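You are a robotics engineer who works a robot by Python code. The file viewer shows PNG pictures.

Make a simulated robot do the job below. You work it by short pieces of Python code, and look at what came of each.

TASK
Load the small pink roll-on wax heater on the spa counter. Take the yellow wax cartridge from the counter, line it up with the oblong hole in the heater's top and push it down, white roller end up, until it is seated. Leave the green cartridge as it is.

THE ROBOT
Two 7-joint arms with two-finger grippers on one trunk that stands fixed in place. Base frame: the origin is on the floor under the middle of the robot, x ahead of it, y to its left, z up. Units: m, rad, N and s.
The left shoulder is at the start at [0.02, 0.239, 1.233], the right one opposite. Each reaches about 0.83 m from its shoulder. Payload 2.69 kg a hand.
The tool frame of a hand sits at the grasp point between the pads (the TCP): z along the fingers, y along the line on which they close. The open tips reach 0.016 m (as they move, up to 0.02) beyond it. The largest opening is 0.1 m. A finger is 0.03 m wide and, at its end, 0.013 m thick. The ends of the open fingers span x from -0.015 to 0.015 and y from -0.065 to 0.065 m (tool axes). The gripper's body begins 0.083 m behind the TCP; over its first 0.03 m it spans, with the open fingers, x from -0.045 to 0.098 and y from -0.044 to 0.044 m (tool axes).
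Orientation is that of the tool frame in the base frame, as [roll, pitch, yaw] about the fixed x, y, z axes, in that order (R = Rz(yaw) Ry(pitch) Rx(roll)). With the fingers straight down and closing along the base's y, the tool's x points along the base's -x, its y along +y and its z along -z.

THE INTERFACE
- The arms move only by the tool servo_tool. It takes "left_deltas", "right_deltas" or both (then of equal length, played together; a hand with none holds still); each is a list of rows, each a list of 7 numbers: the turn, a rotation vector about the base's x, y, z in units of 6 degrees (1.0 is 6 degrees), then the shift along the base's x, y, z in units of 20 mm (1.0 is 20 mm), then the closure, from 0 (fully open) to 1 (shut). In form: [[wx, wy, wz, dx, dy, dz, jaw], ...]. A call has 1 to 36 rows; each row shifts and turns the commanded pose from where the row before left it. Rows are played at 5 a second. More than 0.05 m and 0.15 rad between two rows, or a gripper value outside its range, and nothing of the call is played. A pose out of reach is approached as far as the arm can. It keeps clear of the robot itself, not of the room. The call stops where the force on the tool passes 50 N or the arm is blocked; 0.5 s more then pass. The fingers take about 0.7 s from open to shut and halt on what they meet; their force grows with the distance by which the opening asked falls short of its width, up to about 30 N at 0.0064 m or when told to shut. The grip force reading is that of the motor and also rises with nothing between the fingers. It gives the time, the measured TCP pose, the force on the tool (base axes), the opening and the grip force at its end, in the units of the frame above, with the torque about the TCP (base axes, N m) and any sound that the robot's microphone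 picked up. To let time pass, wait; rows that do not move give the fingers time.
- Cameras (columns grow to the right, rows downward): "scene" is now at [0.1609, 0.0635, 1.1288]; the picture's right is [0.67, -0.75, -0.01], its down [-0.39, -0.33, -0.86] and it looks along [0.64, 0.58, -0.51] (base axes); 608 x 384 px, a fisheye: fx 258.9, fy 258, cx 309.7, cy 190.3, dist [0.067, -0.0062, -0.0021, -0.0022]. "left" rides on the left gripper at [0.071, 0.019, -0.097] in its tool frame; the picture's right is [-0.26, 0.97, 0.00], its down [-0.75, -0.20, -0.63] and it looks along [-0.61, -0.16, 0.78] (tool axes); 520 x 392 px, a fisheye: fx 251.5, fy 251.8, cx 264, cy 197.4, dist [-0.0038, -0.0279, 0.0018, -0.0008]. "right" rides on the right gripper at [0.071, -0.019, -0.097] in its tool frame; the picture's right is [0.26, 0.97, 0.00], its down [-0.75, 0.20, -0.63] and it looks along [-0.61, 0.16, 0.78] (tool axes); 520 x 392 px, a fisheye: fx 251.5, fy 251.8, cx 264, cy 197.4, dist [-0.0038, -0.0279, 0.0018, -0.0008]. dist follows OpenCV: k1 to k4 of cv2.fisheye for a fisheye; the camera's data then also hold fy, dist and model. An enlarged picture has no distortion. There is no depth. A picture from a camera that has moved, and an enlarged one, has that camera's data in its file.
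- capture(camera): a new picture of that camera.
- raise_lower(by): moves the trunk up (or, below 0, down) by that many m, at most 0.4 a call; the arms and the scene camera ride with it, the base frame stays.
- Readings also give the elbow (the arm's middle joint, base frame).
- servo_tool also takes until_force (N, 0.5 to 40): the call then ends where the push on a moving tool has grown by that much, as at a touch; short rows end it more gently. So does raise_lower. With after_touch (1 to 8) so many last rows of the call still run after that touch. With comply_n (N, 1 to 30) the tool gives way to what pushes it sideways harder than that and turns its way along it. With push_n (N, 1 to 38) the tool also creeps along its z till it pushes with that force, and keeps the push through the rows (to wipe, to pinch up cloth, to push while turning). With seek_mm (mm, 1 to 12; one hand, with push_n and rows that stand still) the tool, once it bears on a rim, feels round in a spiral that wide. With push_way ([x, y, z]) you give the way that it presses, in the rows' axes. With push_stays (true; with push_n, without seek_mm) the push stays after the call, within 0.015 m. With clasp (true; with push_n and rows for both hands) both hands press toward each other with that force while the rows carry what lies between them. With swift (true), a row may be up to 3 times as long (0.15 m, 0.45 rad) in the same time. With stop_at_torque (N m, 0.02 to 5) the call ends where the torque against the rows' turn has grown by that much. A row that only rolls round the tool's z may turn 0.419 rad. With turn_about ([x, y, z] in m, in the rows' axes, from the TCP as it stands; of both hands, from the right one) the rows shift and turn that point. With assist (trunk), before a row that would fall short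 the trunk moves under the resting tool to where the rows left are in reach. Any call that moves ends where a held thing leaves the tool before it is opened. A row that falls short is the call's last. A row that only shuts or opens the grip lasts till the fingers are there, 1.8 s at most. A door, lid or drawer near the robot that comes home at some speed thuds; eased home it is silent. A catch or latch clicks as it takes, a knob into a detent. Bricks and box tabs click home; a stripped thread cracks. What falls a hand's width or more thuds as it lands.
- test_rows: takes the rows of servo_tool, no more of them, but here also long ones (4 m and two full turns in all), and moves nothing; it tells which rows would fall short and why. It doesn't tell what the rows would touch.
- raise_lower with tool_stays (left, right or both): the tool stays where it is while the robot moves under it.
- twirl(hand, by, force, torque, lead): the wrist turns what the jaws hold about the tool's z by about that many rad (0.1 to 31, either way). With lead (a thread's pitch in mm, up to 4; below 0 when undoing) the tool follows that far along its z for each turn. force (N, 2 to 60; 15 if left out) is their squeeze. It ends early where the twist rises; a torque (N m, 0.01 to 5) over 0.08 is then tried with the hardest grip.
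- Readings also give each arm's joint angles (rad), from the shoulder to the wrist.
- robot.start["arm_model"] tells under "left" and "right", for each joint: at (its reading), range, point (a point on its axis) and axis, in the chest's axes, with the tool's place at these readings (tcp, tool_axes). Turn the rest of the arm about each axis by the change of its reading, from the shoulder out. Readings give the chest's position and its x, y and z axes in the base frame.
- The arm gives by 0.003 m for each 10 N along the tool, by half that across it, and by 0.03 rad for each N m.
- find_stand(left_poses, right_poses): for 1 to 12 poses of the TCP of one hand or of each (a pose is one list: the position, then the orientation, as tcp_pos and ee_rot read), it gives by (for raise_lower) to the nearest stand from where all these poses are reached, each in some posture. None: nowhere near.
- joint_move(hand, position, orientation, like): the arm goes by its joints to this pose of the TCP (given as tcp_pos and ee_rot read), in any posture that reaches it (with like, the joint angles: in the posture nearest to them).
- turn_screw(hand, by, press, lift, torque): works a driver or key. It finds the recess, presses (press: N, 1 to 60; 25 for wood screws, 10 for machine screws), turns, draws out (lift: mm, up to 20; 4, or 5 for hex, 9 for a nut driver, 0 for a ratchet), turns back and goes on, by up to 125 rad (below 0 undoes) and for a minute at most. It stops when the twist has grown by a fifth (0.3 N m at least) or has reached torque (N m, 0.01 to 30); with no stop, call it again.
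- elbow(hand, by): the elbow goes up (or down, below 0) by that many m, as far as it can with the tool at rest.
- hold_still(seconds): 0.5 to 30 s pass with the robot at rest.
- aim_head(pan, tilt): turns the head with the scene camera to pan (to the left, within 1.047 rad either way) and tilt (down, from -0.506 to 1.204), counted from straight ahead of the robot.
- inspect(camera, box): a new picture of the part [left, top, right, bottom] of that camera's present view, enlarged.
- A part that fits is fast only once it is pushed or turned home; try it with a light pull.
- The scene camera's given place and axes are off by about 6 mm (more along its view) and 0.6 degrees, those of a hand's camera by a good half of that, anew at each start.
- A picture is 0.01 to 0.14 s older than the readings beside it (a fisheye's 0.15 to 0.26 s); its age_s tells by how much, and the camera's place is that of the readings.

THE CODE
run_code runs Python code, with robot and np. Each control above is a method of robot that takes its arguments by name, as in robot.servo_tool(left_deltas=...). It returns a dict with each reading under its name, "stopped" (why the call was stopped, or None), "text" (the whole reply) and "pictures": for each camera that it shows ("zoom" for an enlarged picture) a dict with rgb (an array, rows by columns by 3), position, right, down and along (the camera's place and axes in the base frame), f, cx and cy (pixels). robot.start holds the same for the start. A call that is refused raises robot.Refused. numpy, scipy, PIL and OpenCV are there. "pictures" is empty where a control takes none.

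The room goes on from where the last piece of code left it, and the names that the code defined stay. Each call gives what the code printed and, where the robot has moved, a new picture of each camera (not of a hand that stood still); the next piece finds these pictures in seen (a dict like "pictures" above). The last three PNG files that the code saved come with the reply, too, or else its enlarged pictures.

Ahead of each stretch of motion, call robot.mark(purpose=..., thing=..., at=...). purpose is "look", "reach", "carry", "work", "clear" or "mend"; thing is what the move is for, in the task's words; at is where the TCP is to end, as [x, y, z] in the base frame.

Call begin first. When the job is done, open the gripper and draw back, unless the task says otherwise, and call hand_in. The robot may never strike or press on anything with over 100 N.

Request:
begin()

```text
The code runs in /workdir/runs/start0.
time: 0.0
left_tcp_pos: [0.2743, 0.399, 1.2298]
left_ee_rot: [-3.137, -0.015, 3.141]
left_force: [-0.5, 0.3, 0.6]
left_ft_torque: [0.03, 0.01, 0.01]
left_width: 0.0998
left_grasp_force: 0.1
left_joint angles: [3.0, -0.265, -0.829, 2.143, 0.321, -1.121, -0.969]
left_elbow: [0.0805, 0.174, 1.5435]
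right_tcp_pos: [0.3623, 0.0483, 1.2576]
right_ee_rot: [-3.14, 0.0, 3.14]
right_force: [-0.4, -1.1, 0.2]
right_ft_torque: [-0.01, 0.02, 0.04]
right_width: 0.1001
right_grasp_force: 0.1
right_joint angles: [2.353, 0.091, 1.398, 1.531, 2.334, 1.538, -1.782]
right_elbow: [0.2531, -0.2383, 1.4563]
trunk travel left (down, up): [-0.46, 0.23]
chest position: [0.0222, 0.0009, 1.2326]
chest axes: [[0.9999, -0.0001, -0.0172], [0.0001, 1.0, 0.0], [0.0172, 0.0, 0.9999]]
head pan, tilt: [0.728, 0.525]
at 0 s; pictures: scene, right, left
```

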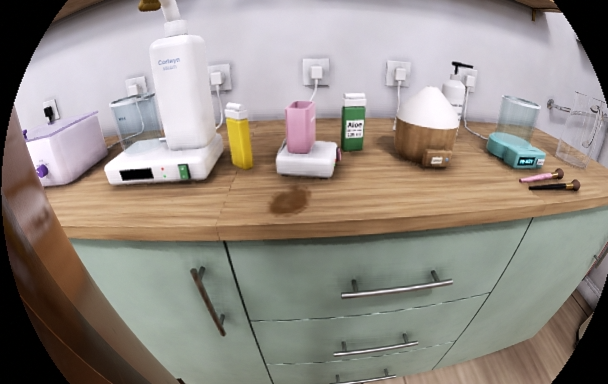

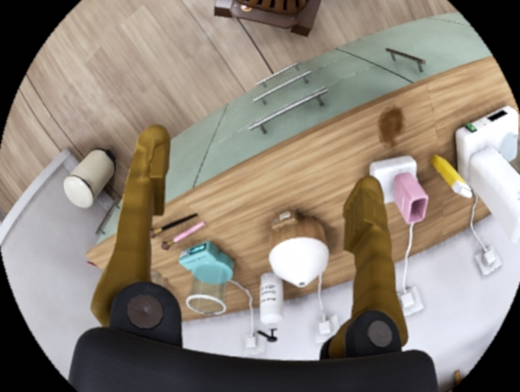

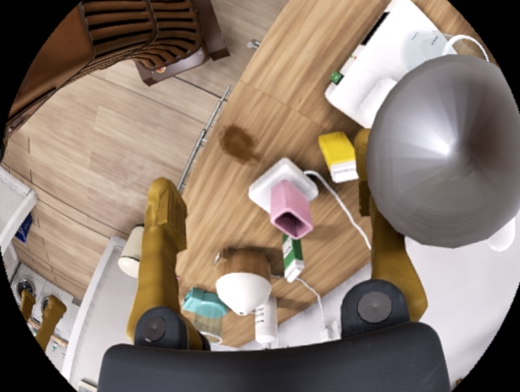

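```python
from PIL import Image
print(robot.start.keys())
for k,v in robot.start['pictures'].items():
    print(k,{a:b for a,b in v.items() if a!='rgb'})
print(robot.start['arm_model'])
z1=robot.inspect(camera='scene',box=[210,80,380,190])
z2=robot.inspect(camera='left',box=[240,120,380,250])
z3=robot.inspect(camera='right',box=[360,130,490,240])
for z in (z1,z2,z3):
    print(z['text']); print({a:b for a,b in z['pictures']['zoom'].items() if a!='rgb'}, z['pictures']['zoom']['rgb'].shape)
```

```text
dict_keys(['stopped', 'text', 'time', 'left_tcp_pos', 'left_ee_rot', 'left_force', 'left_ft_torque', 'left_width', 'left_grasp_force', 'left_joint angles', 'left_elbow', 'right_tcp_pos', 'right_ee_rot', 'right_force', 'right_ft_torque', 'right_width', 'right_grasp_force', 'right_joint angles', 'right_elbow', 'trunk travel left (down, up)', 'chest position', 'chest axes', 'head pan, tilt', 'pictures', 'arm_model'])
scene {'position': array([0.1609, 0.0635, 1.1288]), 'right': array([ 0.6652, -0.7466, -0.0114]), 'down': array([-0.3891, -0.3335, -0.8587]), 'along': array([ 0.6373,  0.5756, -0.5124]), 'f': 258.9, 'cx': 309.7, 'cy': 190.3, 'fy': 258.0, 'dist': array([ 0.067 , -0.0062, -0.0021, -0.0022]), 'model': 'fisheye', 'age_s': 0.195}
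right {'position': array([0.2916, 0.0292, 1.3544]), 'right': array([-0.258 ,  0.9662, -0.0048]), 'down': array([0.75  , 0.2035, 0.6294]), 'along': array([ 0.609 ,  0.1588, -0.7771]), 'f': 251.5, 'cx': 264.0, 'cy': 197.4, 'fy': 251.8, 'dist': array([-0.0038, -0.0279,  0.0018, -0.0008]), 'model': 'fisheye', 'age_s': 0.189}
left {'position': array([0.2034, 0.4193, 1.3286]), 'right': array([ 0.2601,  0.9656, -0.0074]), 'down': array([ 0.7591, -0.1998,  0.6196]), 'along': array([ 0.5968, -0.1669, -0.7849]), 'f': 251.5, 'cx': 264.0, 'cy': 197.4, 'fy': 251.8, 'dist': array([-0.0038, -0.0279,  0.0018, -0.0008]), 'model': 'fisheye', 'age_s': 0.176}
{'left': {'at': [3.00057, -0.26581, -0.82868, 2.14326, 0.32166, -1.12015, -0.96901], 'range': [[-1.15192, 2.96706], [-0.40143, 2.56563], [-2.56563, 2.56563], [0.03491, 2.51327], [-2.86234, 2.86234], [-2.00713, 2.00713], [-3.00197, 3.00197]], 'point': [[-0.0012, 0.1698, 0.0004], [-0.0012, 0.2388, 0.0004], [0.0103, 0.2134, 0.093], [0.0578, 0.1751, 0.3123], [0.1213, 0.2504, 0.2972], [0.2264, 0.4002, 0.2107], [0.2276, 0.4, 0.1557]], 'axis': [[0.0, -1.0, 0.0], [-0.9923, 0.0, 0.1236], [-0.1192, 0.2628, -0.9575], [-0.7094, 0.6521, 0.2673], [-0.5193, -0.7401, 0.4274], [0.8237, -0.5667, 0.0195], [-0.0212, 0.0036, 0.9998]], 'slides': [False, False, False, False, False, False, False], 'tcp': [0.2307, 0.3995, 0.0057], 'tool_axes': [[-0.9998, 0.0007, -0.0212], [0.0007, 1.0, -0.0036], [0.0212, -0.0036, -0.9998]]}, 'right': {'at': [2.35218, 0.08988, 1.39871, 1.53153, 2.33385, 1.53798, -1.78233], 'range': [[-1.15192, 2.96706], [-0.40143, 2.56563], [-2.56563, 2.56563], [0.03491, 2.51327], [-2.86234, 2.86234], [-2.00713, 2.00713], [-3.00197, 3.00197]], 'point': [[-0.0012, -0.1698, 0.0004], [-0.0012, -0.2388, 0.0004], [0.066, -0.2475, 0.0694], [0.2283, -0.2388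, 0.2288], [0.2687, -0.1495, 0.2473], [0.3115, 0.0482, 0.2416], [0.3134, 0.048, 0.1867]], 'axis': [[0.0, -1.0, 0.0], [0.7164, 0.0, -0.6977], [0.6949, -0.0898, 0.7135], [-0.6951, 0.1705, 0.6984], [0.2115, 0.977, -0.028], [-0.977, 0.2106, -0.0341], [0.0344, -0.0025, -0.9994]], 'slides': [False, False, False, False, False, False, False], 'tcp': [0.3186, 0.0477, 0.0368], 'tool_axes': [[-0.9994, 0.0006, -0.0344], [0.0007, 1.0, -0.0024], [0.0344, -0.0025, -0.9994]]}}
3.29 times; it has an f, cx and cy of its own
{'position': array([0.1609, 0.0635, 1.1288]), 'right': array([ 0.6652, -0.7466, -0.0114]), 'down': array([-0.3891, -0.3335, -0.8587]), 'along': array([ 0.6373,  0.5756, -0.5124]), 'f': 850.5, 'cx': 359.8, 'cy': 504.0, 'age_s': 0.195} (608, 608, 3)
3.35 times; it has an f, cx and cy of its own
{'position': array([0.2034, 0.4193, 1.3286]), 'right': array([ 0.2601,  0.9656, -0.0074]), 'down': array([ 0.7591, -0.1998,  0.6196]), 'along': array([ 0.5968, -0.1669, -0.7849]), 'f': 843.4, 'cx': 83.5, 'cy': 308.4, 'age_s': 0.176} (520, 520, 3)
2.12 times; it has an f, cx and cy of its own
{'position': array([0.2916, 0.0292, 1.3544]), 'right': array([-0.258 ,  0.9662, -0.0048]), 'down': array([0.75  , 0.2035, 0.6294]), 'along': array([ 0.609 ,  0.1588, -0.7771]), 'f': 532.6, 'cx': -214.3, 'cy': 302.2, 'age_s': 0.189} (520, 520, 3)
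at 0 s; pictures: 002_zoom.png, 003_zoom.png, 004_zoom.png
```

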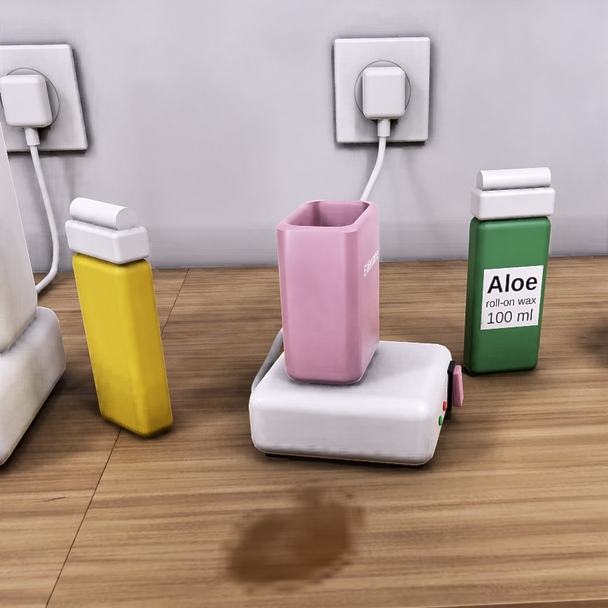

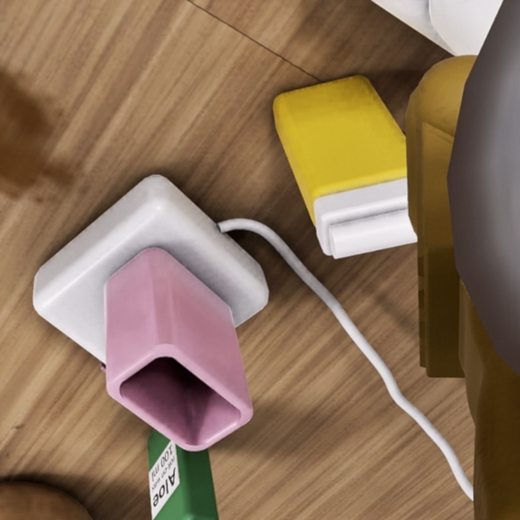

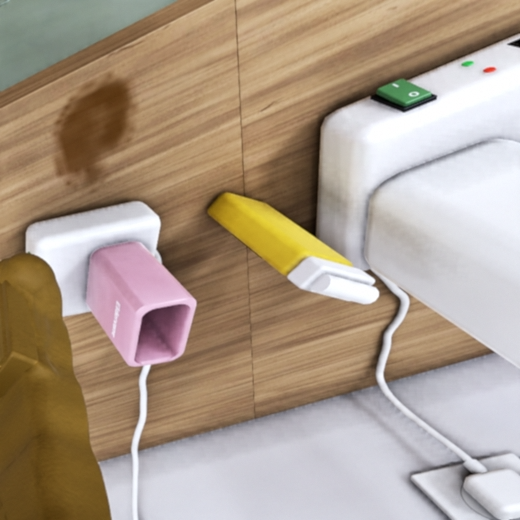

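```python
Z={}
def zoom(name,cam,box):
    z=robot.inspect(camera=cam,box=box)['pictures']['zoom']; Z[name]=z
    return z
zoom('sh','scene',[272,90,332,160]); zoom('sy','scene',[205,95,275,175]); zoom('st','scene',[60,0,260,200])
for n in ['sh','sy','st']:
    Image.fromarray(Z[n]['rgb']).save(n+'.png')
```

```text
at 0 s; pictures: sh.png, sy.png, st.png
```

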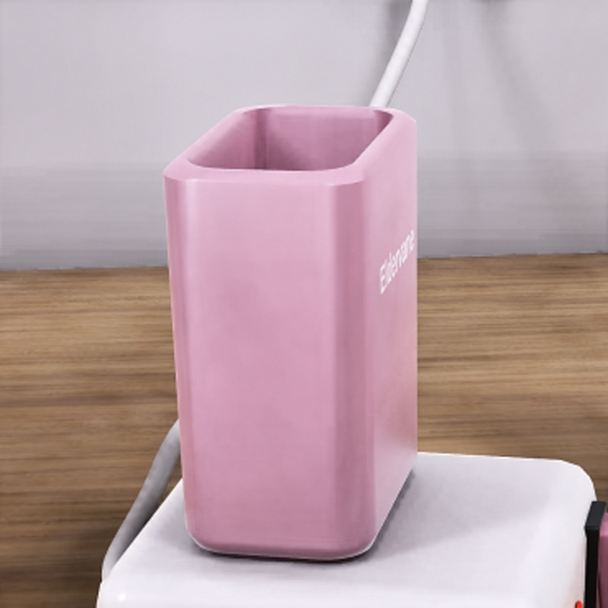

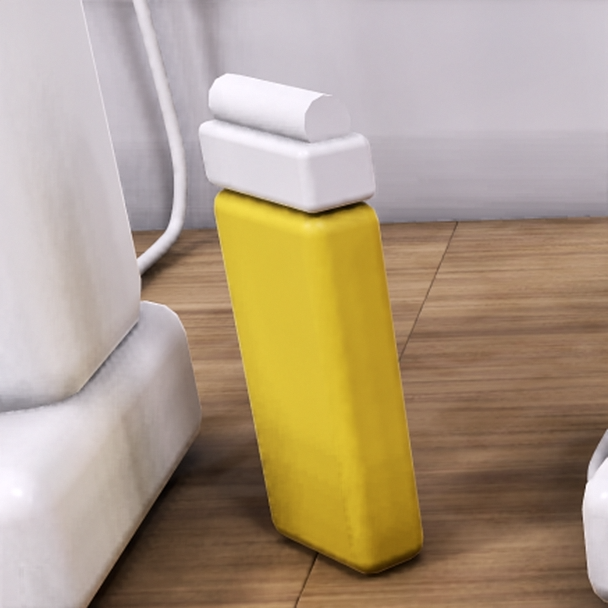

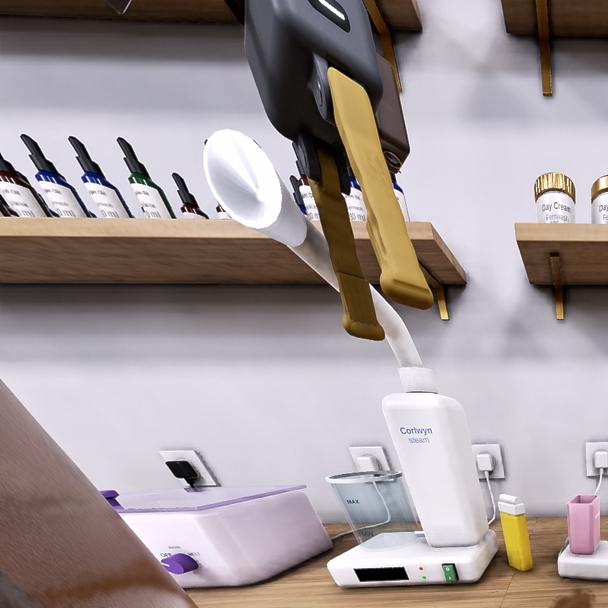

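```python
zoom('lh','left',[255,175,325,245]); zoom('ly','left',[305,120,375,190]); zoom('rh','right',[385,165,445,230]); zoom('ry','right',[420,145,480,205])
for n in ['lh','ly']:
    Image.fromarray(Z[n]['rgb']).save(n+'.png')
Image.fromarray(np.hstack([Z['rh']['rgb'],Z['ry']['rgb']])).save('r.png')
```

```text
at 0 s; pictures: lh.png, ly.png, r.png
```

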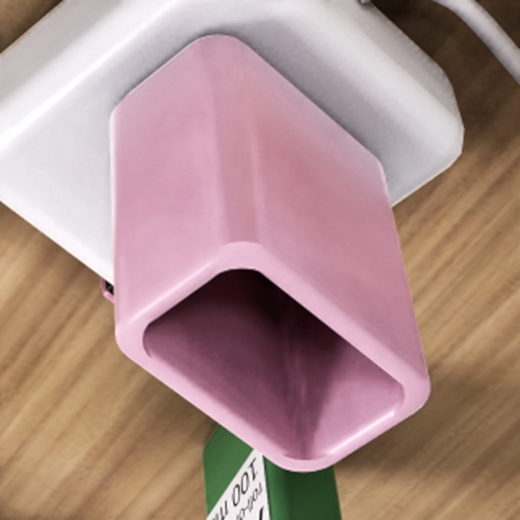

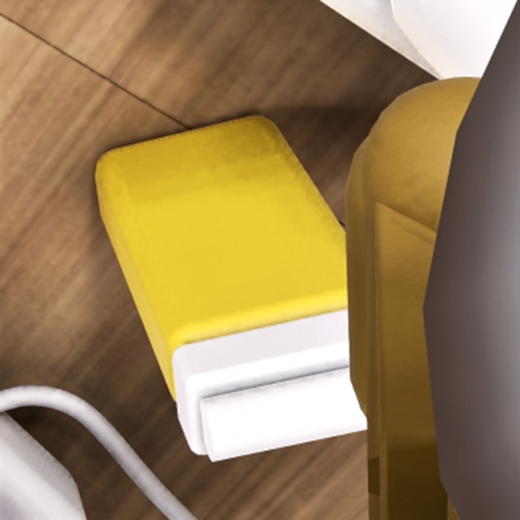

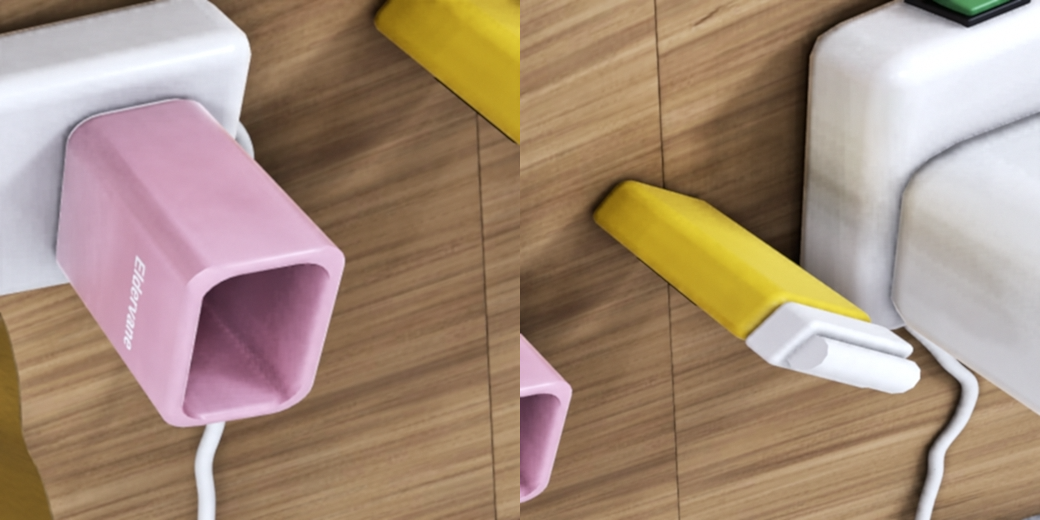

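```python
import cv2
from scipy.spatial.transform import Rotation as Rot
from scipy.optimize import least_squares
np.set_printoptions(precision=4,suppress=True)
def ray(p,u,v):
    if p.get('model')=='fisheye':
        K=np.array([[p['f'],0,p['cx']],[0,p['fy'],p['cy']],[0,0,1]])
        xd=(u-p['cx'])/p['f']; yd=(v-p['cy'])/p['fy']; td=np.hypot(xd,yd); t=td; k=p['dist']
        for i in range(30):
            t=td/(1+k[0]*t**2+k[1]*t**4+k[2]*t**6+k[3]*t**8)
        d=np.array([np.sin(t)*xd/td,np.sin(t)*yd/td,np.cos(t)])
    else:
        d=np.array([(u-p['cx'])/p['f'],(v-p['cy'])/p['f'],1])
    d=d[0]*np.array(p['right'])+d[1]*np.array(p['down'])+d[2]*np.array(p['along'])
    return np.array(p['position']),d/np.linalg.norm(d)
def proj(p,X):
    X=np.atleast_2d(X)-p['position']
    x=X@p['right'];y=X@p['down'];z=X@p['along']
    if p.get('model')=='fisheye':
        r=np.hypot(x,y);t=np.arctan2(r,z);k=p['dist'];td=t*(1+k[0]*t**2+k[1]*t**4+k[2]*t**6+k[3]*t**8)
        return np.c_[p['cx']+p['f']*td*x/r,p['cy']+p['fy']*td*y/r]
    return np.c_[p['cx']+p['f']*x/z,p['cy']+p['f']*y/z]
def tri(*obs):
    A=np.zeros((3,3));b=np.zeros(3);rs=[]
    for p,u,v in obs:
        if isinstance(p,str): p=Z[p]
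        o,d=ray(p,u,v);M=np.eye(3)-np.outer(d,d);A+=M;b+=M@o;rs.append((o,M))
    X=np.linalg.solve(A,b)
    return X,np.array([np.linalg.norm(M@(X-o)) for o,M in rs])
def onz(p,u,v,z):
    if isinstance(p,str): p=Z[p]
    o,d=ray(p,u,v);return o+d*(z-o[2])/d[2]
print('heater top')
print(tri(('sh',168,178),('lh',243,241),('rh',341,254)))
print(tri(('sh',355,183),('lh',116,342),('rh',197,275)))
print(tri(('sh',412,114),('lh',300,472),('rh',170,425)))
print(tri(('sh',250,106),('lh',430,398),('rh',305,401)))
print('heater bottom')
print(tri(('sh',192,542),('lh',215,35),('rh',195,102)))
print(tri(('sh',365,552),('lh',111,115),('rh',72,130)))
print('roller near end top', tri(('sy',327,95),('ly',206,445),('ry',822-520,352)))
print('roller far end top', tri(('sy',228,74),('ry',918-520,372)))
print('bottom corners', tri(('sy',370,572),('ly',103,155),('ry',622-520,181)), tri(('sy',276,528),('ly',268,116),('ry',700-520,199)))
print('cap top corner', tri(('sy',308,152),('ly',188,378),('ry',803-520,322)))
```

```text
heater top
(array([0.4582, 0.3894, 1.0329]), array([0.0054, 0.0016, 0.0063]))
(array([0.4776, 0.3556, 1.0332]), array([0.0053, 0.0019, 0.0057]))
(array([0.5322, 0.3876, 1.0335]), array([0.0051, 0.0012, 0.0059]))
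(array([0.5127, 0.4208, 1.0345]), array([0.0059, 0.0012, 0.0063]))
heater bottom
(array([0.4577, 0.3875, 0.9537]), array([0.0047, 0.0012, 0.0055]))
(array([0.4781, 0.3556, 0.9524]), array([0.0048, 0.0017, 0.0056]))
roller near end top (array([0.4193, 0.4652, 1.0391]), array([0.0062, 0.0005, 0.0064]))
roller far end top (array([0.4176, 0.5086, 1.0391]), array([0.0068, 0.0068]))
bottom corners (array([0.4119, 0.4667, 0.9088]), array([0.0058, 0.0012, 0.006 ])) (array([0.411 , 0.5116, 0.9089]), array([0.0053, 0.0003, 0.0054]))
cap top corner (array([0.4127, 0.4654, 1.0252]), array([0.0047, 0.0015, 0.0048]))
at 0 s; pictures: none, as the robot has not moved
```

```python
zoom('sw','scene',[200,0,420,130]); zoom('lw','left',[300,0,520,260]); zoom('rw','right',[380,80,520,320])
for n in ['sw','lw','rw']:
    Image.fromarray(Z[n]['rgb']).save(n+'.png')
```

```text
at 0 s; pictures: sw.png, lw.png, rw.png
```

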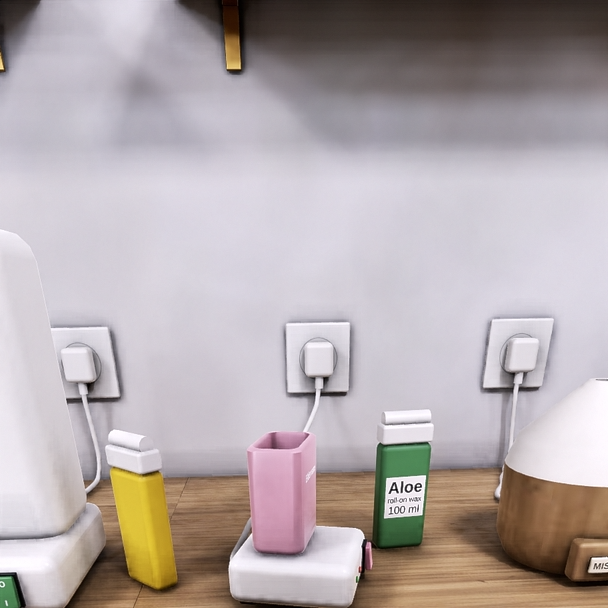

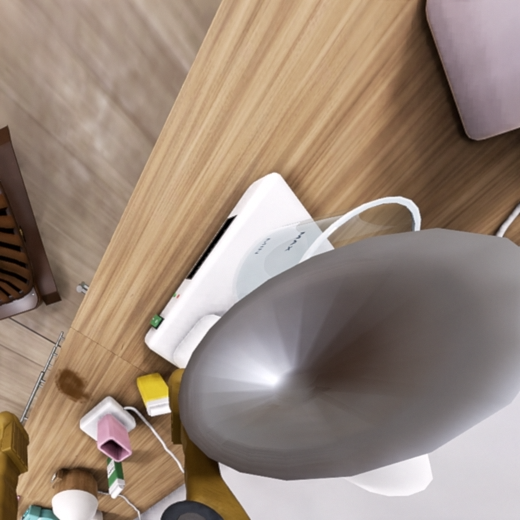

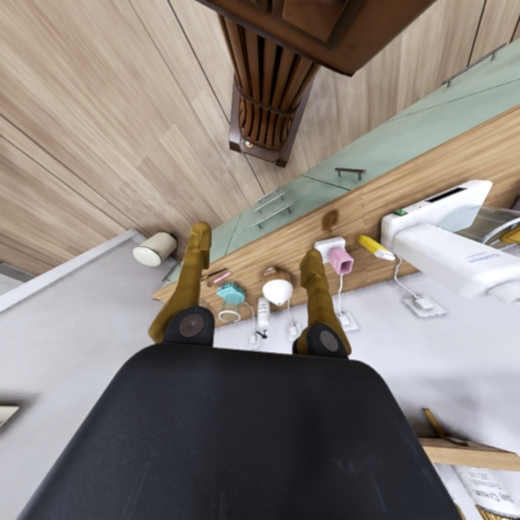

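```python
P0=robot.start['pictures']
print('nozzle mouth centre', tri(('st',243,180),(P0['left'],455,150)))
print('cone apex', tri(('st',257,192),(P0['left'],450,150)))
for uv in [(368,150),(455,55),(455,247)]:
    print(ray(P0['left'],*uv))
for uv in [(243,180),(222,130),(265,229),(300,232),(330,265),(385,312),(410,368),(418,395)]:
    print(uv,ray(Z['st'],*uv))
print('collar', tri(('st',418,380),('rw',505,292)))
print('green sw', tri(('st',450,572),('rw',401,212),('lw',157,321)))
print('plug', tri(('sw',319,357),(P0['right'],408,298)), tri(('sw',78,362),(P0['right'],488,258)),tri(('sw',522,353),(P0['right'],324,326)))
for X in ([0.2743,0.399-0.056,1.214],[0.2743,0.399+0.056,1.214],[0.2034, 0.4193, 1.3286]):
    print(proj(Z['st'],X))
zoom('sn','scene',[80,0,200,60]); zoom('rn','right',[450,110,520,260])
for n in ['sn','rn']:
    Image.fromarray(Z[n]['rgb']).save(n+'.png')
Image.fromarray(P0['left']['rgb']).resize((1040,784)).save('l.png')
```

```text
nozzle mouth centre (array([0.2352, 0.4596, 1.283 ]), array([0.0005, 0.0005]))
cone apex (array([0.2393, 0.4609, 1.2792]), array([0.0011, 0.0011]))
(array([0.2034, 0.4193, 1.3286]), array([ 0.5018,  0.2729, -0.8208]))
(array([0.2034, 0.4193, 1.3286]), array([ 0.133 ,  0.6455, -0.7521]))
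(array([0.2034, 0.4193, 1.3286]), array([ 0.7337,  0.5146, -0.4437]))
(243, 180) (array([0.1609, 0.0635, 1.1288]), array([0.1711, 0.9183, 0.3569]))
(222, 130) (array([0.1609, 0.0635, 1.1288]), array([0.1673, 0.9023, 0.3973]))
(265, 229) (array([0.1609, 0.0635, 1.1288]), array([0.177 , 0.934 , 0.3104]))
(300, 232) (array([0.1609, 0.0635, 1.1288]), array([0.2249, 0.9212, 0.3174]))
(330, 265) (array([0.1609, 0.0635, 1.1288]), array([0.2559, 0.924 , 0.2843]))
(385, 312) (array([0.1609, 0.0635, 1.1288]), array([0.3298, 0.9159, 0.2291]))
(410, 368) (array([0.1609, 0.0635, 1.1288]), array([0.3539, 0.9256, 0.1343]))
(418, 395) (array([0.1609, 0.0635, 1.1288]), array([0.3572, 0.9306, 0.08  ]))
collar (array([0.3672, 0.5901, 1.193 ]), array([0.0017, 0.0017]))
green sw (array([0.3007, 0.5095, 0.9359]), array([0.0069, 0.0068, 0.0008]))
plug (array([0.779 , 0.5937, 1.0623]), array([0.0053, 0.0053])) (array([0.577 , 0.8334, 1.0588]), array([0.004, 0.004])) (array([0.9785, 0.4068, 1.0599]), array([0.0012, 0.0012]))
[[397.4805 286.0063]]
[[356.0927 323.3622]]
[[ 81.2056 -62.2993]]
at 0 s; pictures: sn.png, rn.png, l.png
```

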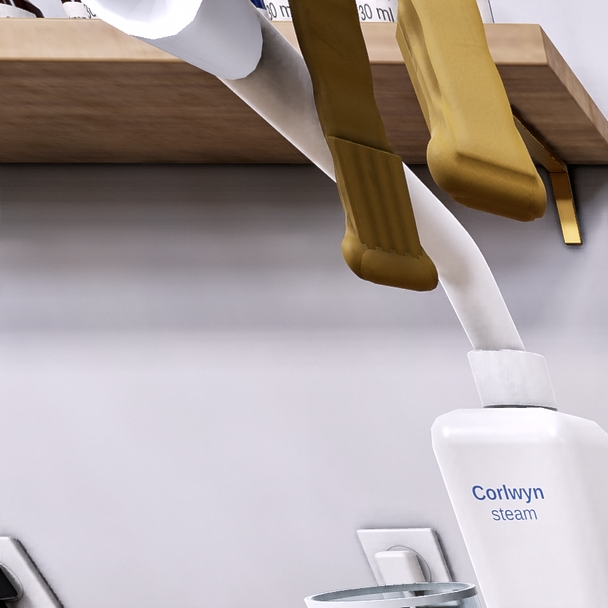

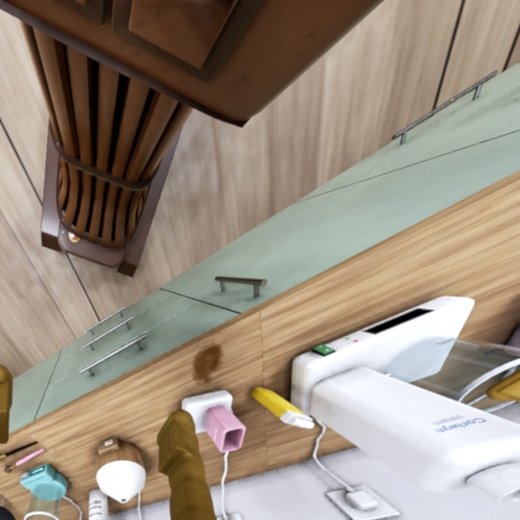

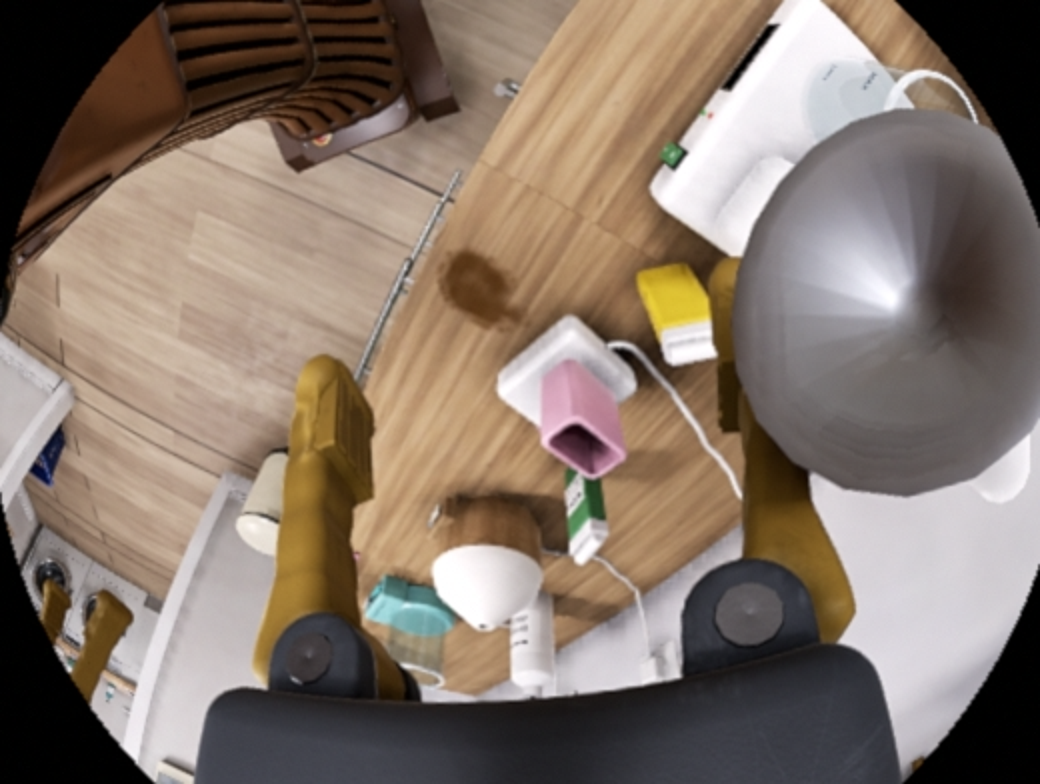

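```python
print('col front right bottom',tri(('sy',68,400),('ry',908-520,185)))
print('col back right bottom',tri(('sy',140,318),('ry',897-520,310)))
print('col from left', onz(P0['left'],385,79,0.955), onz(P0['left'],361,108,0.955))
def Rtool(az,tilt):
    # tool x toward azimuth az (deg); body leans toward az by tilt (deg)
    a=np.radians(az);t=np.radians(tilt)
    h=np.array([np.cos(a),np.sin(a),0]);up=np.array([0,0,1.])
    z=-(up*np.cos(t)+h*np.sin(t)); x=h*np.cos(t)-up*np.sin(t); y=np.cross(z,x)
    return Rot.from_matrix(np.c_[x,y,z])
def rows_from(p0,R0,poses):
    rows=[]
    for p,R,j in poses:
        w=(R*R0.inv()).as_rotvec()/np.radians(6); d=(np.array(p)-p0)/0.02
        rows.append([float(a) for a in [*w,*d,j]]); p0=np.array(p);R0=R
    return rows
from scipy.interpolate import CubicSpline, PchipInterpolator
st=robot.start
p0=np.array(st['left_tcp_pos']);R0=Rot.from_euler('xyz',st['left_ee_rot'])
keys=np.array([[*p0,180,0,0],[0.315,0.365,1.228,186,1,0.15],[0.385,0.36,1.185,220,8,0.4],[0.418,0.44,1.12,262,19,0.42],[0.42,0.488,1.02,271,20,0.42]])
tk=[0,4,10,18,25]
sp=PchipInterpolator(tk,keys)
poses=[(k[:3],Rtool(k[3],k[4]),k[5]) for k in sp(np.arange(1,26))]
r=robot.test_rows(left_deltas=rows_from(p0,R0,poses));print(r)
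poses2=poses[::2]+[([0.42,0.475,1.17],Rtool(271,20),1),([0.495,0.388,1.17],Rtool(210,20),1),([0.495,0.388,1.05],Rtool(210,20),1)]
r=robot.test_rows(left_deltas=rows_from(p0,R0,poses2));print(r)
```

```text
col front right bottom (array([0.3718, 0.5448, 0.9525]), array([0.006, 0.006]))
col back right bottom (array([0.4251, 0.5996, 0.9519]), array([0.0069, 0.0069]))
col from left [0.3083 0.584  0.955 ] [0.3517 0.5366 0.955 ]
{'stopped': None, 'text': 'every row is in reach', 'every row is in reach': '', 'pictures': {}}
{'stopped': None, 'text': 'every row is in reach', 'every row is in reach': '', 'pictures': {}}
at 0 s; pictures: scene
```

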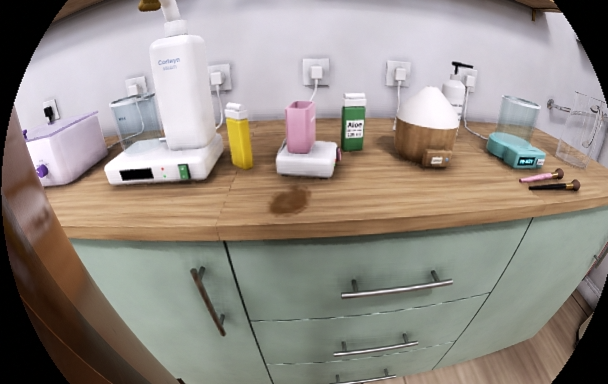

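```python
robot.mark(purpose='reach',thing='yellow wax cartridge',at=[0.42,0.488,1.02])
def show(r):
    print(r['stopped'],{k:v for k,v in r.items() if k.startswith('left') or k in('time','chest position') or 'sound' in k})
r=robot.servo_tool(left_deltas=rows_from(p0,R0,poses[:10]));print(r['text']);rA=r
cur=poses[9];print(cur[0])
```

```text
time: 3.7
left_tcp_pos: [0.3811, 0.3594, 1.1845]
left_ee_rot: [-3.138, 0.14, -2.442]
left_force: [0.1, -0.5, -0.4]
left_ft_torque: [0.04, 0.01, 0.0]
left_width: 0.0588
left_grasp_force: 0.0
left_joint angles: [2.815, -0.326, -0.625, 2.066, 0.569, -0.899, -0.155]
left_elbow: [0.1445, 0.1528, 1.5203]
right_tcp_pos: [0.3624, 0.0478, 1.2577]
right_ee_rot: [-3.139, 0.0, 3.14]
right_force: [0.0, -0.1, 0.3]
right_ft_torque: [0.0, -0.01, 0.03]
right_width: 0.1001
right_grasp_force: 0.0
right_joint angles: [2.351, 0.091, 1.398, 1.534, 2.334, 1.538, -1.782]
right_elbow: [0.2527, -0.2354, 1.4556]
left joints allow a turn about the tool's z of: [3.491, -0.175]
trunk travel left (down, up): [-0.46, 0.23]
chest position: [0.022, 0.0009, 1.2324]
chest axes: [[0.9999, -0.0001, -0.0171], [0.0001, 1.0, 0.0], [0.0171, 0.0, 0.9999]]
head pan, tilt: [0.728, 0.525]
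[0.385 0.36  1.185]
at 4 s; pictures: scene, left
```

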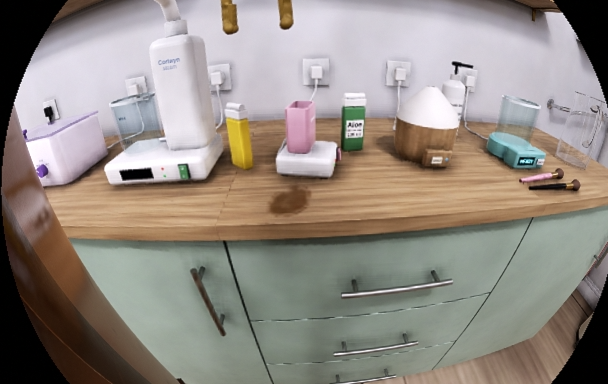

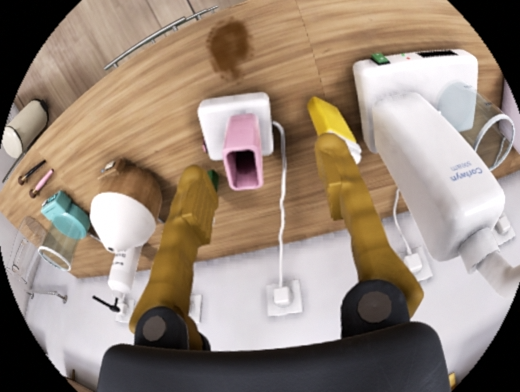

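```python
PA=seen['left']
zoom('ah','left',[205,110,285,195]); zoom('ay','left',[295,90,375,170]); zoom('af','scene',[210,0,305,50])
for n in ['ah','ay','af']:
    im=Image.fromarray(Z[n]['rgb']); im.resize((im.width*2,im.height*2),Image.BICUBIC).save(n+'.png')
print(Z['ah']['position'],Z['ah']['f'])
```

```text
[0.3049 0.3196 1.2698] 1445.5
at 4 s; pictures: ah.png, ay.png, af.png
```

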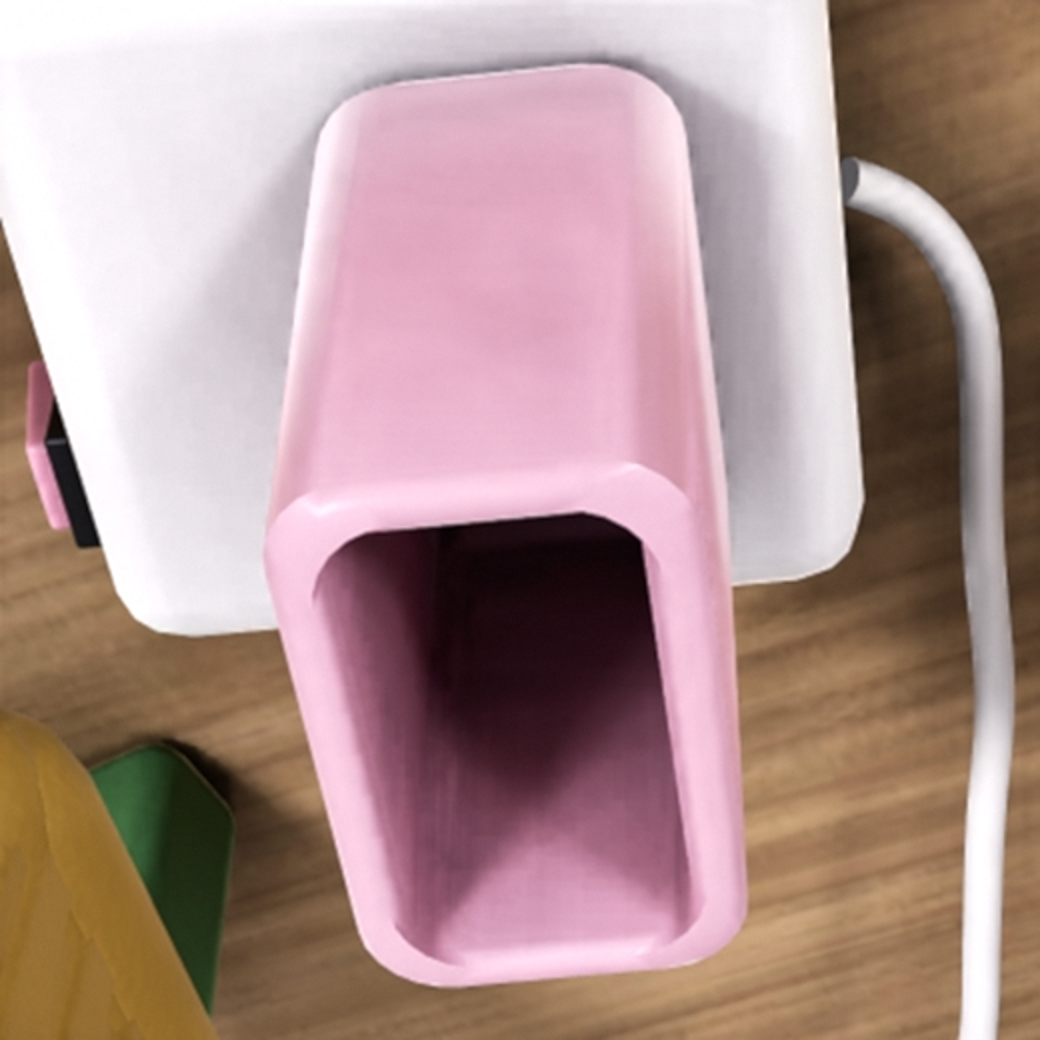

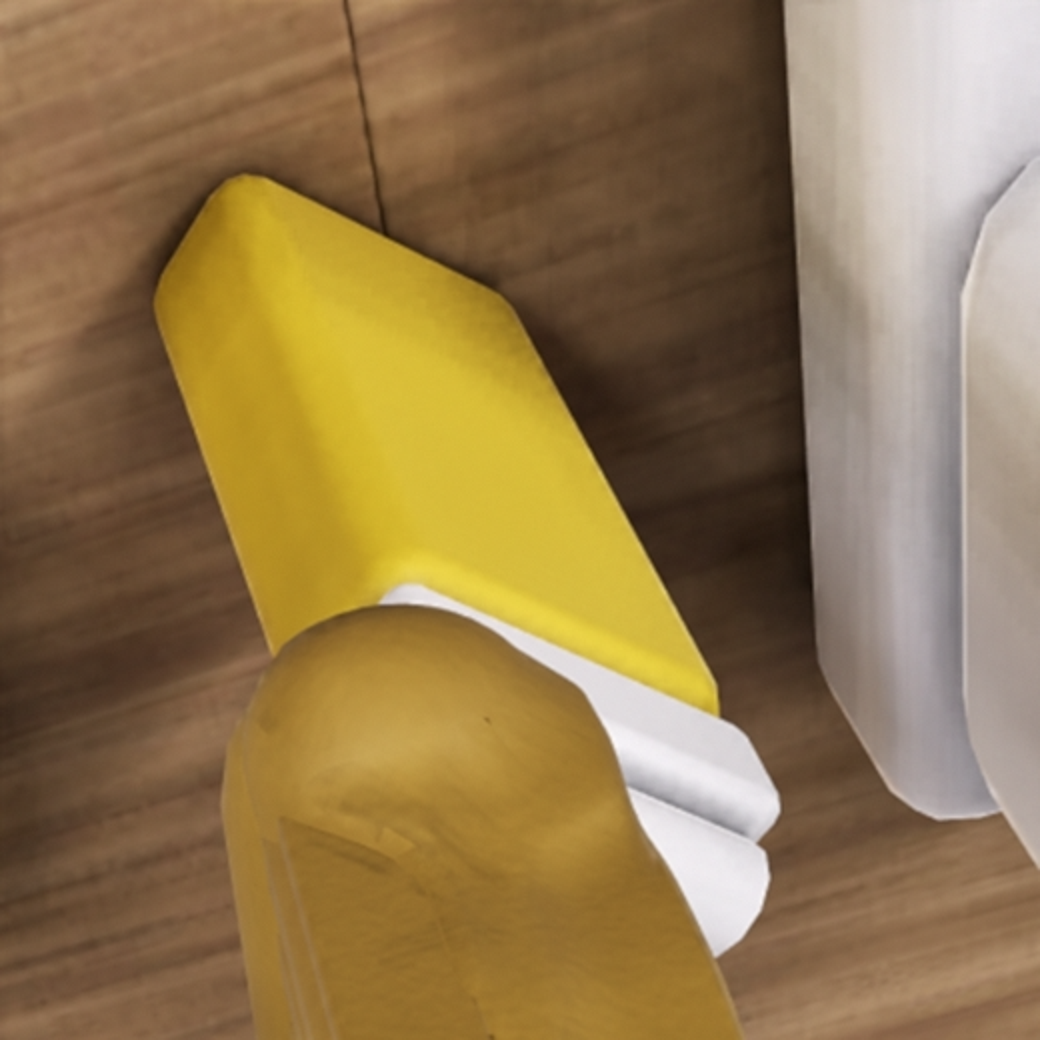

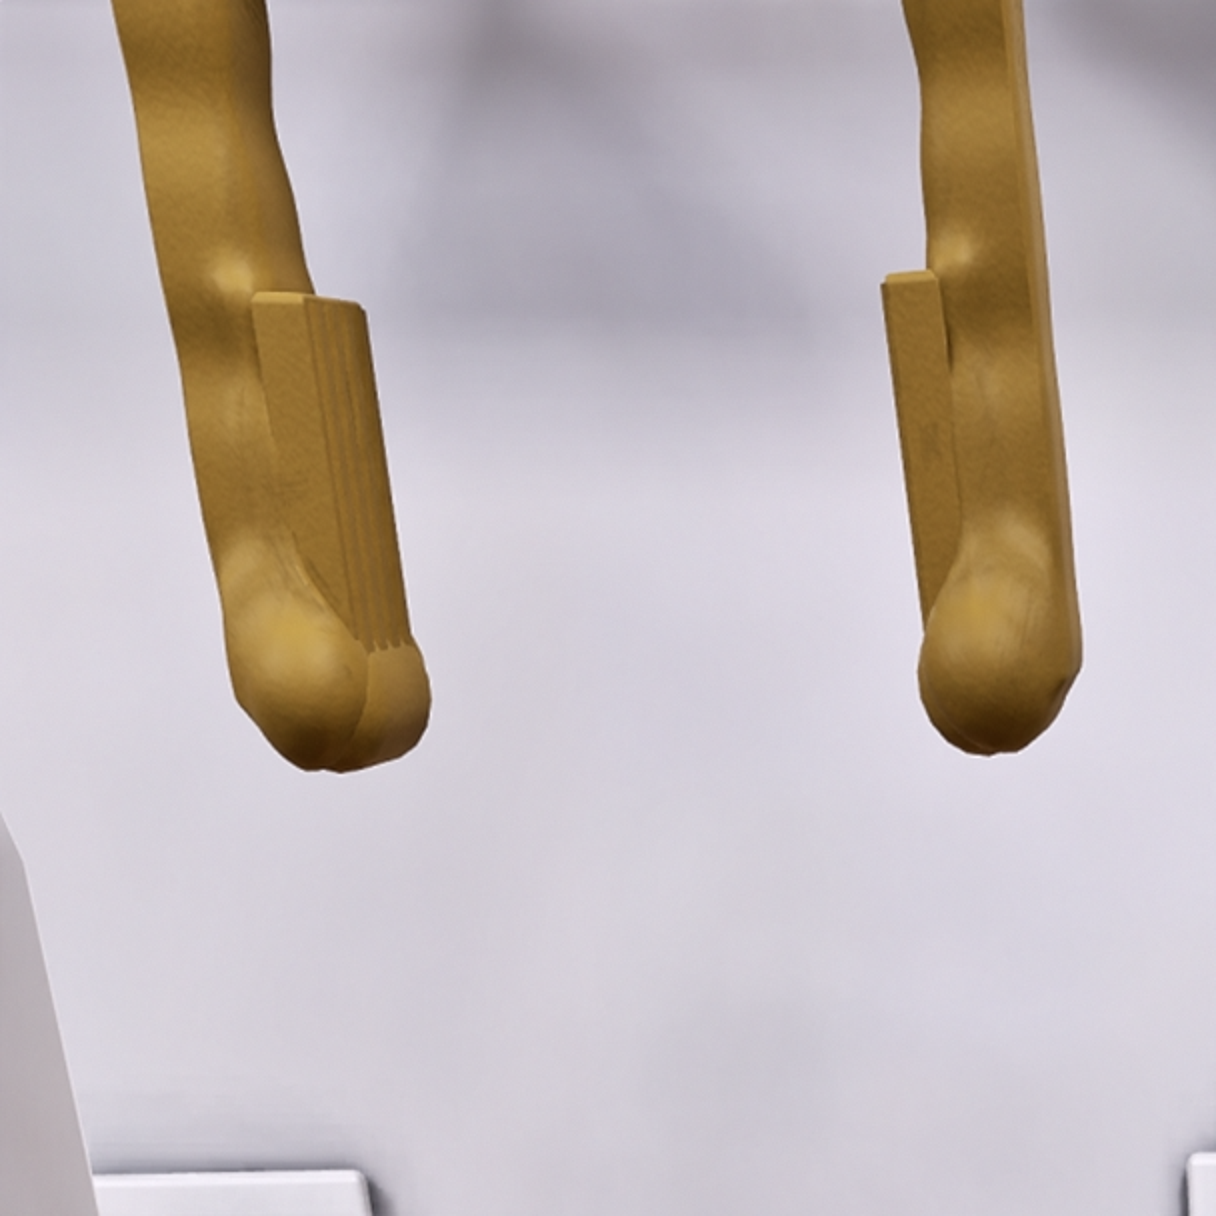

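```python
def sd2(P,c,yaw,a,b,rr):
    d=P[...,:2]-c; u=d[...,0]*np.cos(yaw)+d[...,1]*np.sin(yaw); v=-d[...,0]*np.sin(yaw)+d[...,1]*np.cos(yaw)
    q=np.stack([abs(u)-a+rr,abs(v)-b+rr],-1)
    return np.linalg.norm(np.maximum(q,0),axis=-1)+np.minimum(q.max(-1),0)-rr
def sd3(P,c,R,h,rr):
    q=abs((P-c)@R)-h+rr
    return np.linalg.norm(np.maximum(q,0),axis=-1)+np.minimum(q.max(-1),0)-rr
def sil(o,D,c,R,h,rr):
    t0=D@(c-o); lo=t0-0.1;hi=t0+0.1
    for i in range(45):
        m1=lo+(hi-lo)*0.382;m2=lo+(hi-lo)*0.618
        k=sd3(o+D*m1[:,None],c,R,h,rr)<sd3(o+D*m2[:,None],c,R,h,rr)
        hi=np.where(k,m2,hi);lo=np.where(k,lo,m1)
    return sd3(o+D*lo[:,None],c,R,h,rr)
def corr(p,e):
    M=np.c_[p['right'],p['down'],p['along']]; q=dict(p); q['position']=p['position']+M@e[:3]
    M=M@Rot.from_rotvec(e[3:]).as_matrix(); q['right'],q['down'],q['along']=M.T
    return q
def rays(p,uv):
    uv=np.array(uv,float); D=((uv[:,:1]-p['cx'])/p['f'])*p['right']+((uv[:,1:]-p['cy'])/p['f'])*p['down']+p['along']
    return p['position'],D/np.linalg.norm(D,axis=1)[:,None]
h2=lambda L:(np.array(L)/2.)
OBS=[('ah','L','top',h2([(400,488),(625,463),(690,505),(272,610),(310,760),(352,925),(375,965),(440,987),(560,977),(690,964),(735,938),(275,520)])),
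('lh','L','top',[(117,340),(135,368),(200,414),(270,463),(300,472),(335,463),(380,436),(420,410),(429,392),(243,241),(170,282),(340,304)]),
('sh','S','top',[(165,172),(200,140),(240,108),(300,105),(390,108),(415,120),(250,182),(340,184)]),
('rh','R','top',[(343,257),(330,320),(313,390),(285,411),(230,420),(180,426),(163,415),(190,282),(260,257)]),
('ah','L','in',h2([(420,529),(560,514),(315,590),(330,557),(620,525),(400,935),(430,957),(690,927)])),
('lh','L','in',[(143,335),(180,303),(240,268),(330,323),(400,385)]),
('sh','S','in',[(188,160),(250,169),(330,169),(370,143),(392,117)]),
('rh','R','in',[(205,295),(260,271),(320,266),(195,350),(184,410)]),
('ah','L','bot',h2([(400,82),(500,72),(600,64),(660,85),(335,112)])),
('lh','L','bot',[(120,100),(160,68),(215,34),(300,92),(375,155)]),
('sh','S','bot',[(200,547),(270,556),(340,558),(395,508)]),
('rh','R','bot',[(72,130),(130,108),(185,99),(60,210)]),
('ay','L','body',h2([(155,300),(190,232),(245,174),(330,208),(480,282),(520,322),(610,490),(705,665),(210,470),(265,630)])),
('ly','L','body',[(96,175),(105,152),(180,132),(260,115),(300,158),(340,220),(110,240),(165,375)]),
('sy','S','body',[(216,220),(243,365),(270,510),(300,544),(350,568),(400,564),(423,540),(402,380),(380,230)]),
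('ry','R','body',[(74,215),(90,195),(108,180),(160,192),(230,230),(320,292),(130,262),(210,326)]),
('sy','S','cap',[(199,132),(205,172),(260,198),(312,212),(350,203),(375,188),(371,148),(358,133),(208,121)]),
('ly','L','cap',[(174,355),(178,415),(190,448),(260,327),(335,311)]),
('ay','L','cap',h2([(745,735),(775,790),(770,830),(560,647),(700,708),(410,584)])),
('ry','R','cap',[(227,342),(250,362),(250,316),(300,309),(380,335),(392,349)]),
]
names=['hx','hy','hz','hyaw','ha','hb','hr','ia','ib','ir','hz0','cx','cy','cyaw','ca','cb','cr','z0','z1','pa','pb','pr','z2']
x0=np.r_[[0.495,0.388,1.033,np.radians(30),0.034,0.022,0.008,0.029,0.017,0.006,0.953,0.421,0.488,np.radians(91),0.025,0.012,0.004,0.905,1.008,0.025,0.012,0.003,1.027],np.zeros(18)]
def Rz(a): return Rot.from_euler('z',a).as_matrix()
EXTRA=[]
def unpack(x):
    m=dict(zip(names,x)); n=len(names); return m,{'L':x[n:n+6],'S':x[n+6:n+12],'R':x[n+12:n+18]}
def res(x,verbose=False):
    m,E=unpack(x); out=[]
    for n,c,k,uv in OBS:
        o,D=rays(corr(Z[n],E[c]),uv)
        if k in('top','in','bot'):
            z=m['hz0'] if k=='bot' else m['hz']; P=o+D*((z-o[2])/D[:,2])[:,None]
            dims=(m['ia'],m['ib'],m['ir']) if k=='in' else (m['ha'],m['hb'],m['hr'])
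            e=sd2(P,np.array([m['hx'],m['hy']]),m['hyaw'],*dims)
            if c=='S': e=e*0.5
        elif k=='body': e=sil(o,D,np.array([m['cx'],m['cy'],(m['z0']+m['z1'])/2]),Rz(m['cyaw']),np.array([m['ca'],m['cb'],(m['z1']-m['z0'])/2]),m['cr'])
        else: e=sil(o,D,np.array([m['cx'],m['cy'],(m['z2']+m['z1'])/2]),Rz(m['cyaw']),np.array([m['pa'],m['pb'],(m['z2']-m['z1'])/2]),m['pr'])
        if verbose: print(n,k,np.round(e*1000,1))
        out.append(e/0.0004)
    for c,s in (('L',0.55),('R',0.55),('S',1)):
        out.append(E[c]/(s*np.array([0.004,0.004,0.006,0.007,0.007,0.007])))
    for f in EXTRA: out.append(f(m,E))
    return np.concatenate(out)
def fit(x0):
    s=least_squares(res,x0,loss='soft_l1',x_scale=0.001,diff_step=None)
    sd=np.sqrt(np.diag(np.linalg.inv(s.jac.T@s.jac)))
    res(s.x,True); m,E=unpack(s.x)
    for n,a,b in zip(names,s.x,sd): print(n,round(np.degrees(a),2) if 'yaw' in n else round(a,4),round(b,4),end='; ')
    print(E); return s.x,m,E
xs,m,E=fit(x0)
```

```text
ah top [-0.3  0.7  0.3 -0.1 -0.   0.1 -0.1 -0.4 -0.5 -0.4  0.1  0.2]
lh top [-0.3  0.8  0.5 -0.  -0.7 -0.2  0.1  0.2 -0.   0.9  0.4  0.6]
sh top [ 0.1 -0.5  0.2  0.2  0.1 -0.4  0.8  0.9]
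rh top [-0.6 -0.5  0.1  0.4  0.  -0.2  0.2  0.4  0.5]
ah in [ 0.   0.3  0.4 -0.2 -0.2  0.8  1.1  1. ]
lh in [ 0.1 -0.3 -0.5  0.6 -0.1]
sh in [ 0.9 -1.7 -1.9 -0.4 -0.2]
rh in [-0.7  0.1 -0.3 -0.8  0.1]
ah bot [-0.1 -0.1 -0.3 -0.1 -0.4]
lh bot [ 0.   0.  -0.2 -0.6 -0. ]
sh bot [ 0.2  0.7  0.2 -0.3]
rh bot [ 0.2 -0.  -0.6 -0. ]
ay body [-0.1  0.   0.1  0.   0.2 -0.1 -0.2 -0.1 -0.1 -0.1]
ly body [ 0.   0.2  0.2 -0.1  0.2  0.1  0.3 -0.2]
sy body [-0.2  0.   0.3  0.2 -0.1 -0.  -0.2  0.3  0.2]
ry body [ 0.3 -0.4 -0.2  0.1  0.1  0.2 -0.9 -1.2]
sy cap [-0.3  0.   0.2 -0.1  0.   0.2  0.5  0.3 -0.2]
ly cap [-0.4 -0.   0.3 -0.1 -0.1]
ay cap [-0.1 -0.2  0.2  0.   0.3  0.1]
ry cap [ 0.1 -0.1 -0.  -0.4  0.  -0.2]
hx 0.4911 0.0008; hy 0.3883 0.0009; hz 1.0345 0.0028; hyaw 30.22 0.0065; ha 0.0345 0.0002; hb 0.0219 0.0002; hr 0.0097 0.0006; ia 0.0292 0.0003; ib 0.0167 0.0005; ir 0.0066 0.0011; hz0 0.9539 0.0033; cx 0.417 0.0005; cy 0.4892 0.0008; cyaw 89.77 0.0099; ca 0.025 0.0003; cb 0.012 0.0004; cr 0.0061 0.0009; z0 0.9072 0.0035; z1 1.0123 0.0029; pa 0.0253 0.0005; pb 0.0113 0.0004; pr 0.0037 0.0009; z2 1.029 0.0029; {'L': array([-0.0008, -0.001 , -0.0007,  0.0043,  0.0025,  0.0012]), 'S': array([-0.0003, -0.007 , -0.0048, -0.0092, -0.0124, -0.0022]), 'R': array([ 0.0012, -0.0011, -0.    ,  0.0044, -0.0073, -0.0033])}
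at 4 s; pictures: none, as the robot has not moved
```

```python
def pose(r): return np.array(r['left_tcp_pos']),Rot.from_euler('xyz',r['left_ee_rot'])
p0,R0=pose(r)
keys=np.array([[*p0,220,8,0.4],[0.410,0.425,1.135,257,18,0.45],[0.417,0.472,1.068,269.8,20,0.45]])
sp=PchipInterpolator([0,8,15],keys)
poses=[(k[:3],Rtool(k[3],k[4]),k[5]) for k in sp(np.arange(1,16))]
rows=rows_from(p0,R0,poses)
t=robot.test_rows(left_deltas=rows);print(t['text'])
if 'every row' in t['text']:
    robot.mark(purpose='reach',thing='yellow wax cartridge',at=[0.417,0.489,1.021])
    r=robot.servo_tool(left_deltas=rows);print(r['text']);rB=r
```

```text
every row is in reach
time: 7.4
left_tcp_pos: [0.4189, 0.4704, 1.0681]
left_ee_rot: [3.136, 0.354, -1.581]
left_force: [0.1, 0.1, -0.3]
left_ft_torque: [0.02, -0.03, 0.02]
left_width: 0.0559
left_grasp_force: 0.0
left_joint angles: [2.36, -0.176, -0.712, 1.89, 0.522, -0.564, 0.726]
left_elbow: [0.262, 0.2033, 1.4443]
right_tcp_pos: [0.3626, 0.0478, 1.2577]
right_ee_rot: [-3.139, 0.0, 3.139]
right_force: [-0.2, -0.7, 0.0]
right_ft_torque: [0.0, -0.02, -0.01]
right_width: 0.1001
right_grasp_force: 0.1
right_joint angles: [2.351, 0.093, 1.398, 1.534, 2.334, 1.538, -1.782]
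right_elbow: [0.2527, -0.2354, 1.4556]
left joints allow a turn about the tool's z of: [5.061, -1.222]
trunk travel left (down, up): [-0.46, 0.23]
chest position: [0.0222, 0.001, 1.2327]
chest axes: [[0.9999, 0.0, -0.0173], [0.0, 1.0, -0.0001], [0.0173, 0.0001, 0.9999]]
head pan, tilt: [0.728, 0.525]
at 7 s; pictures: scene, left
```

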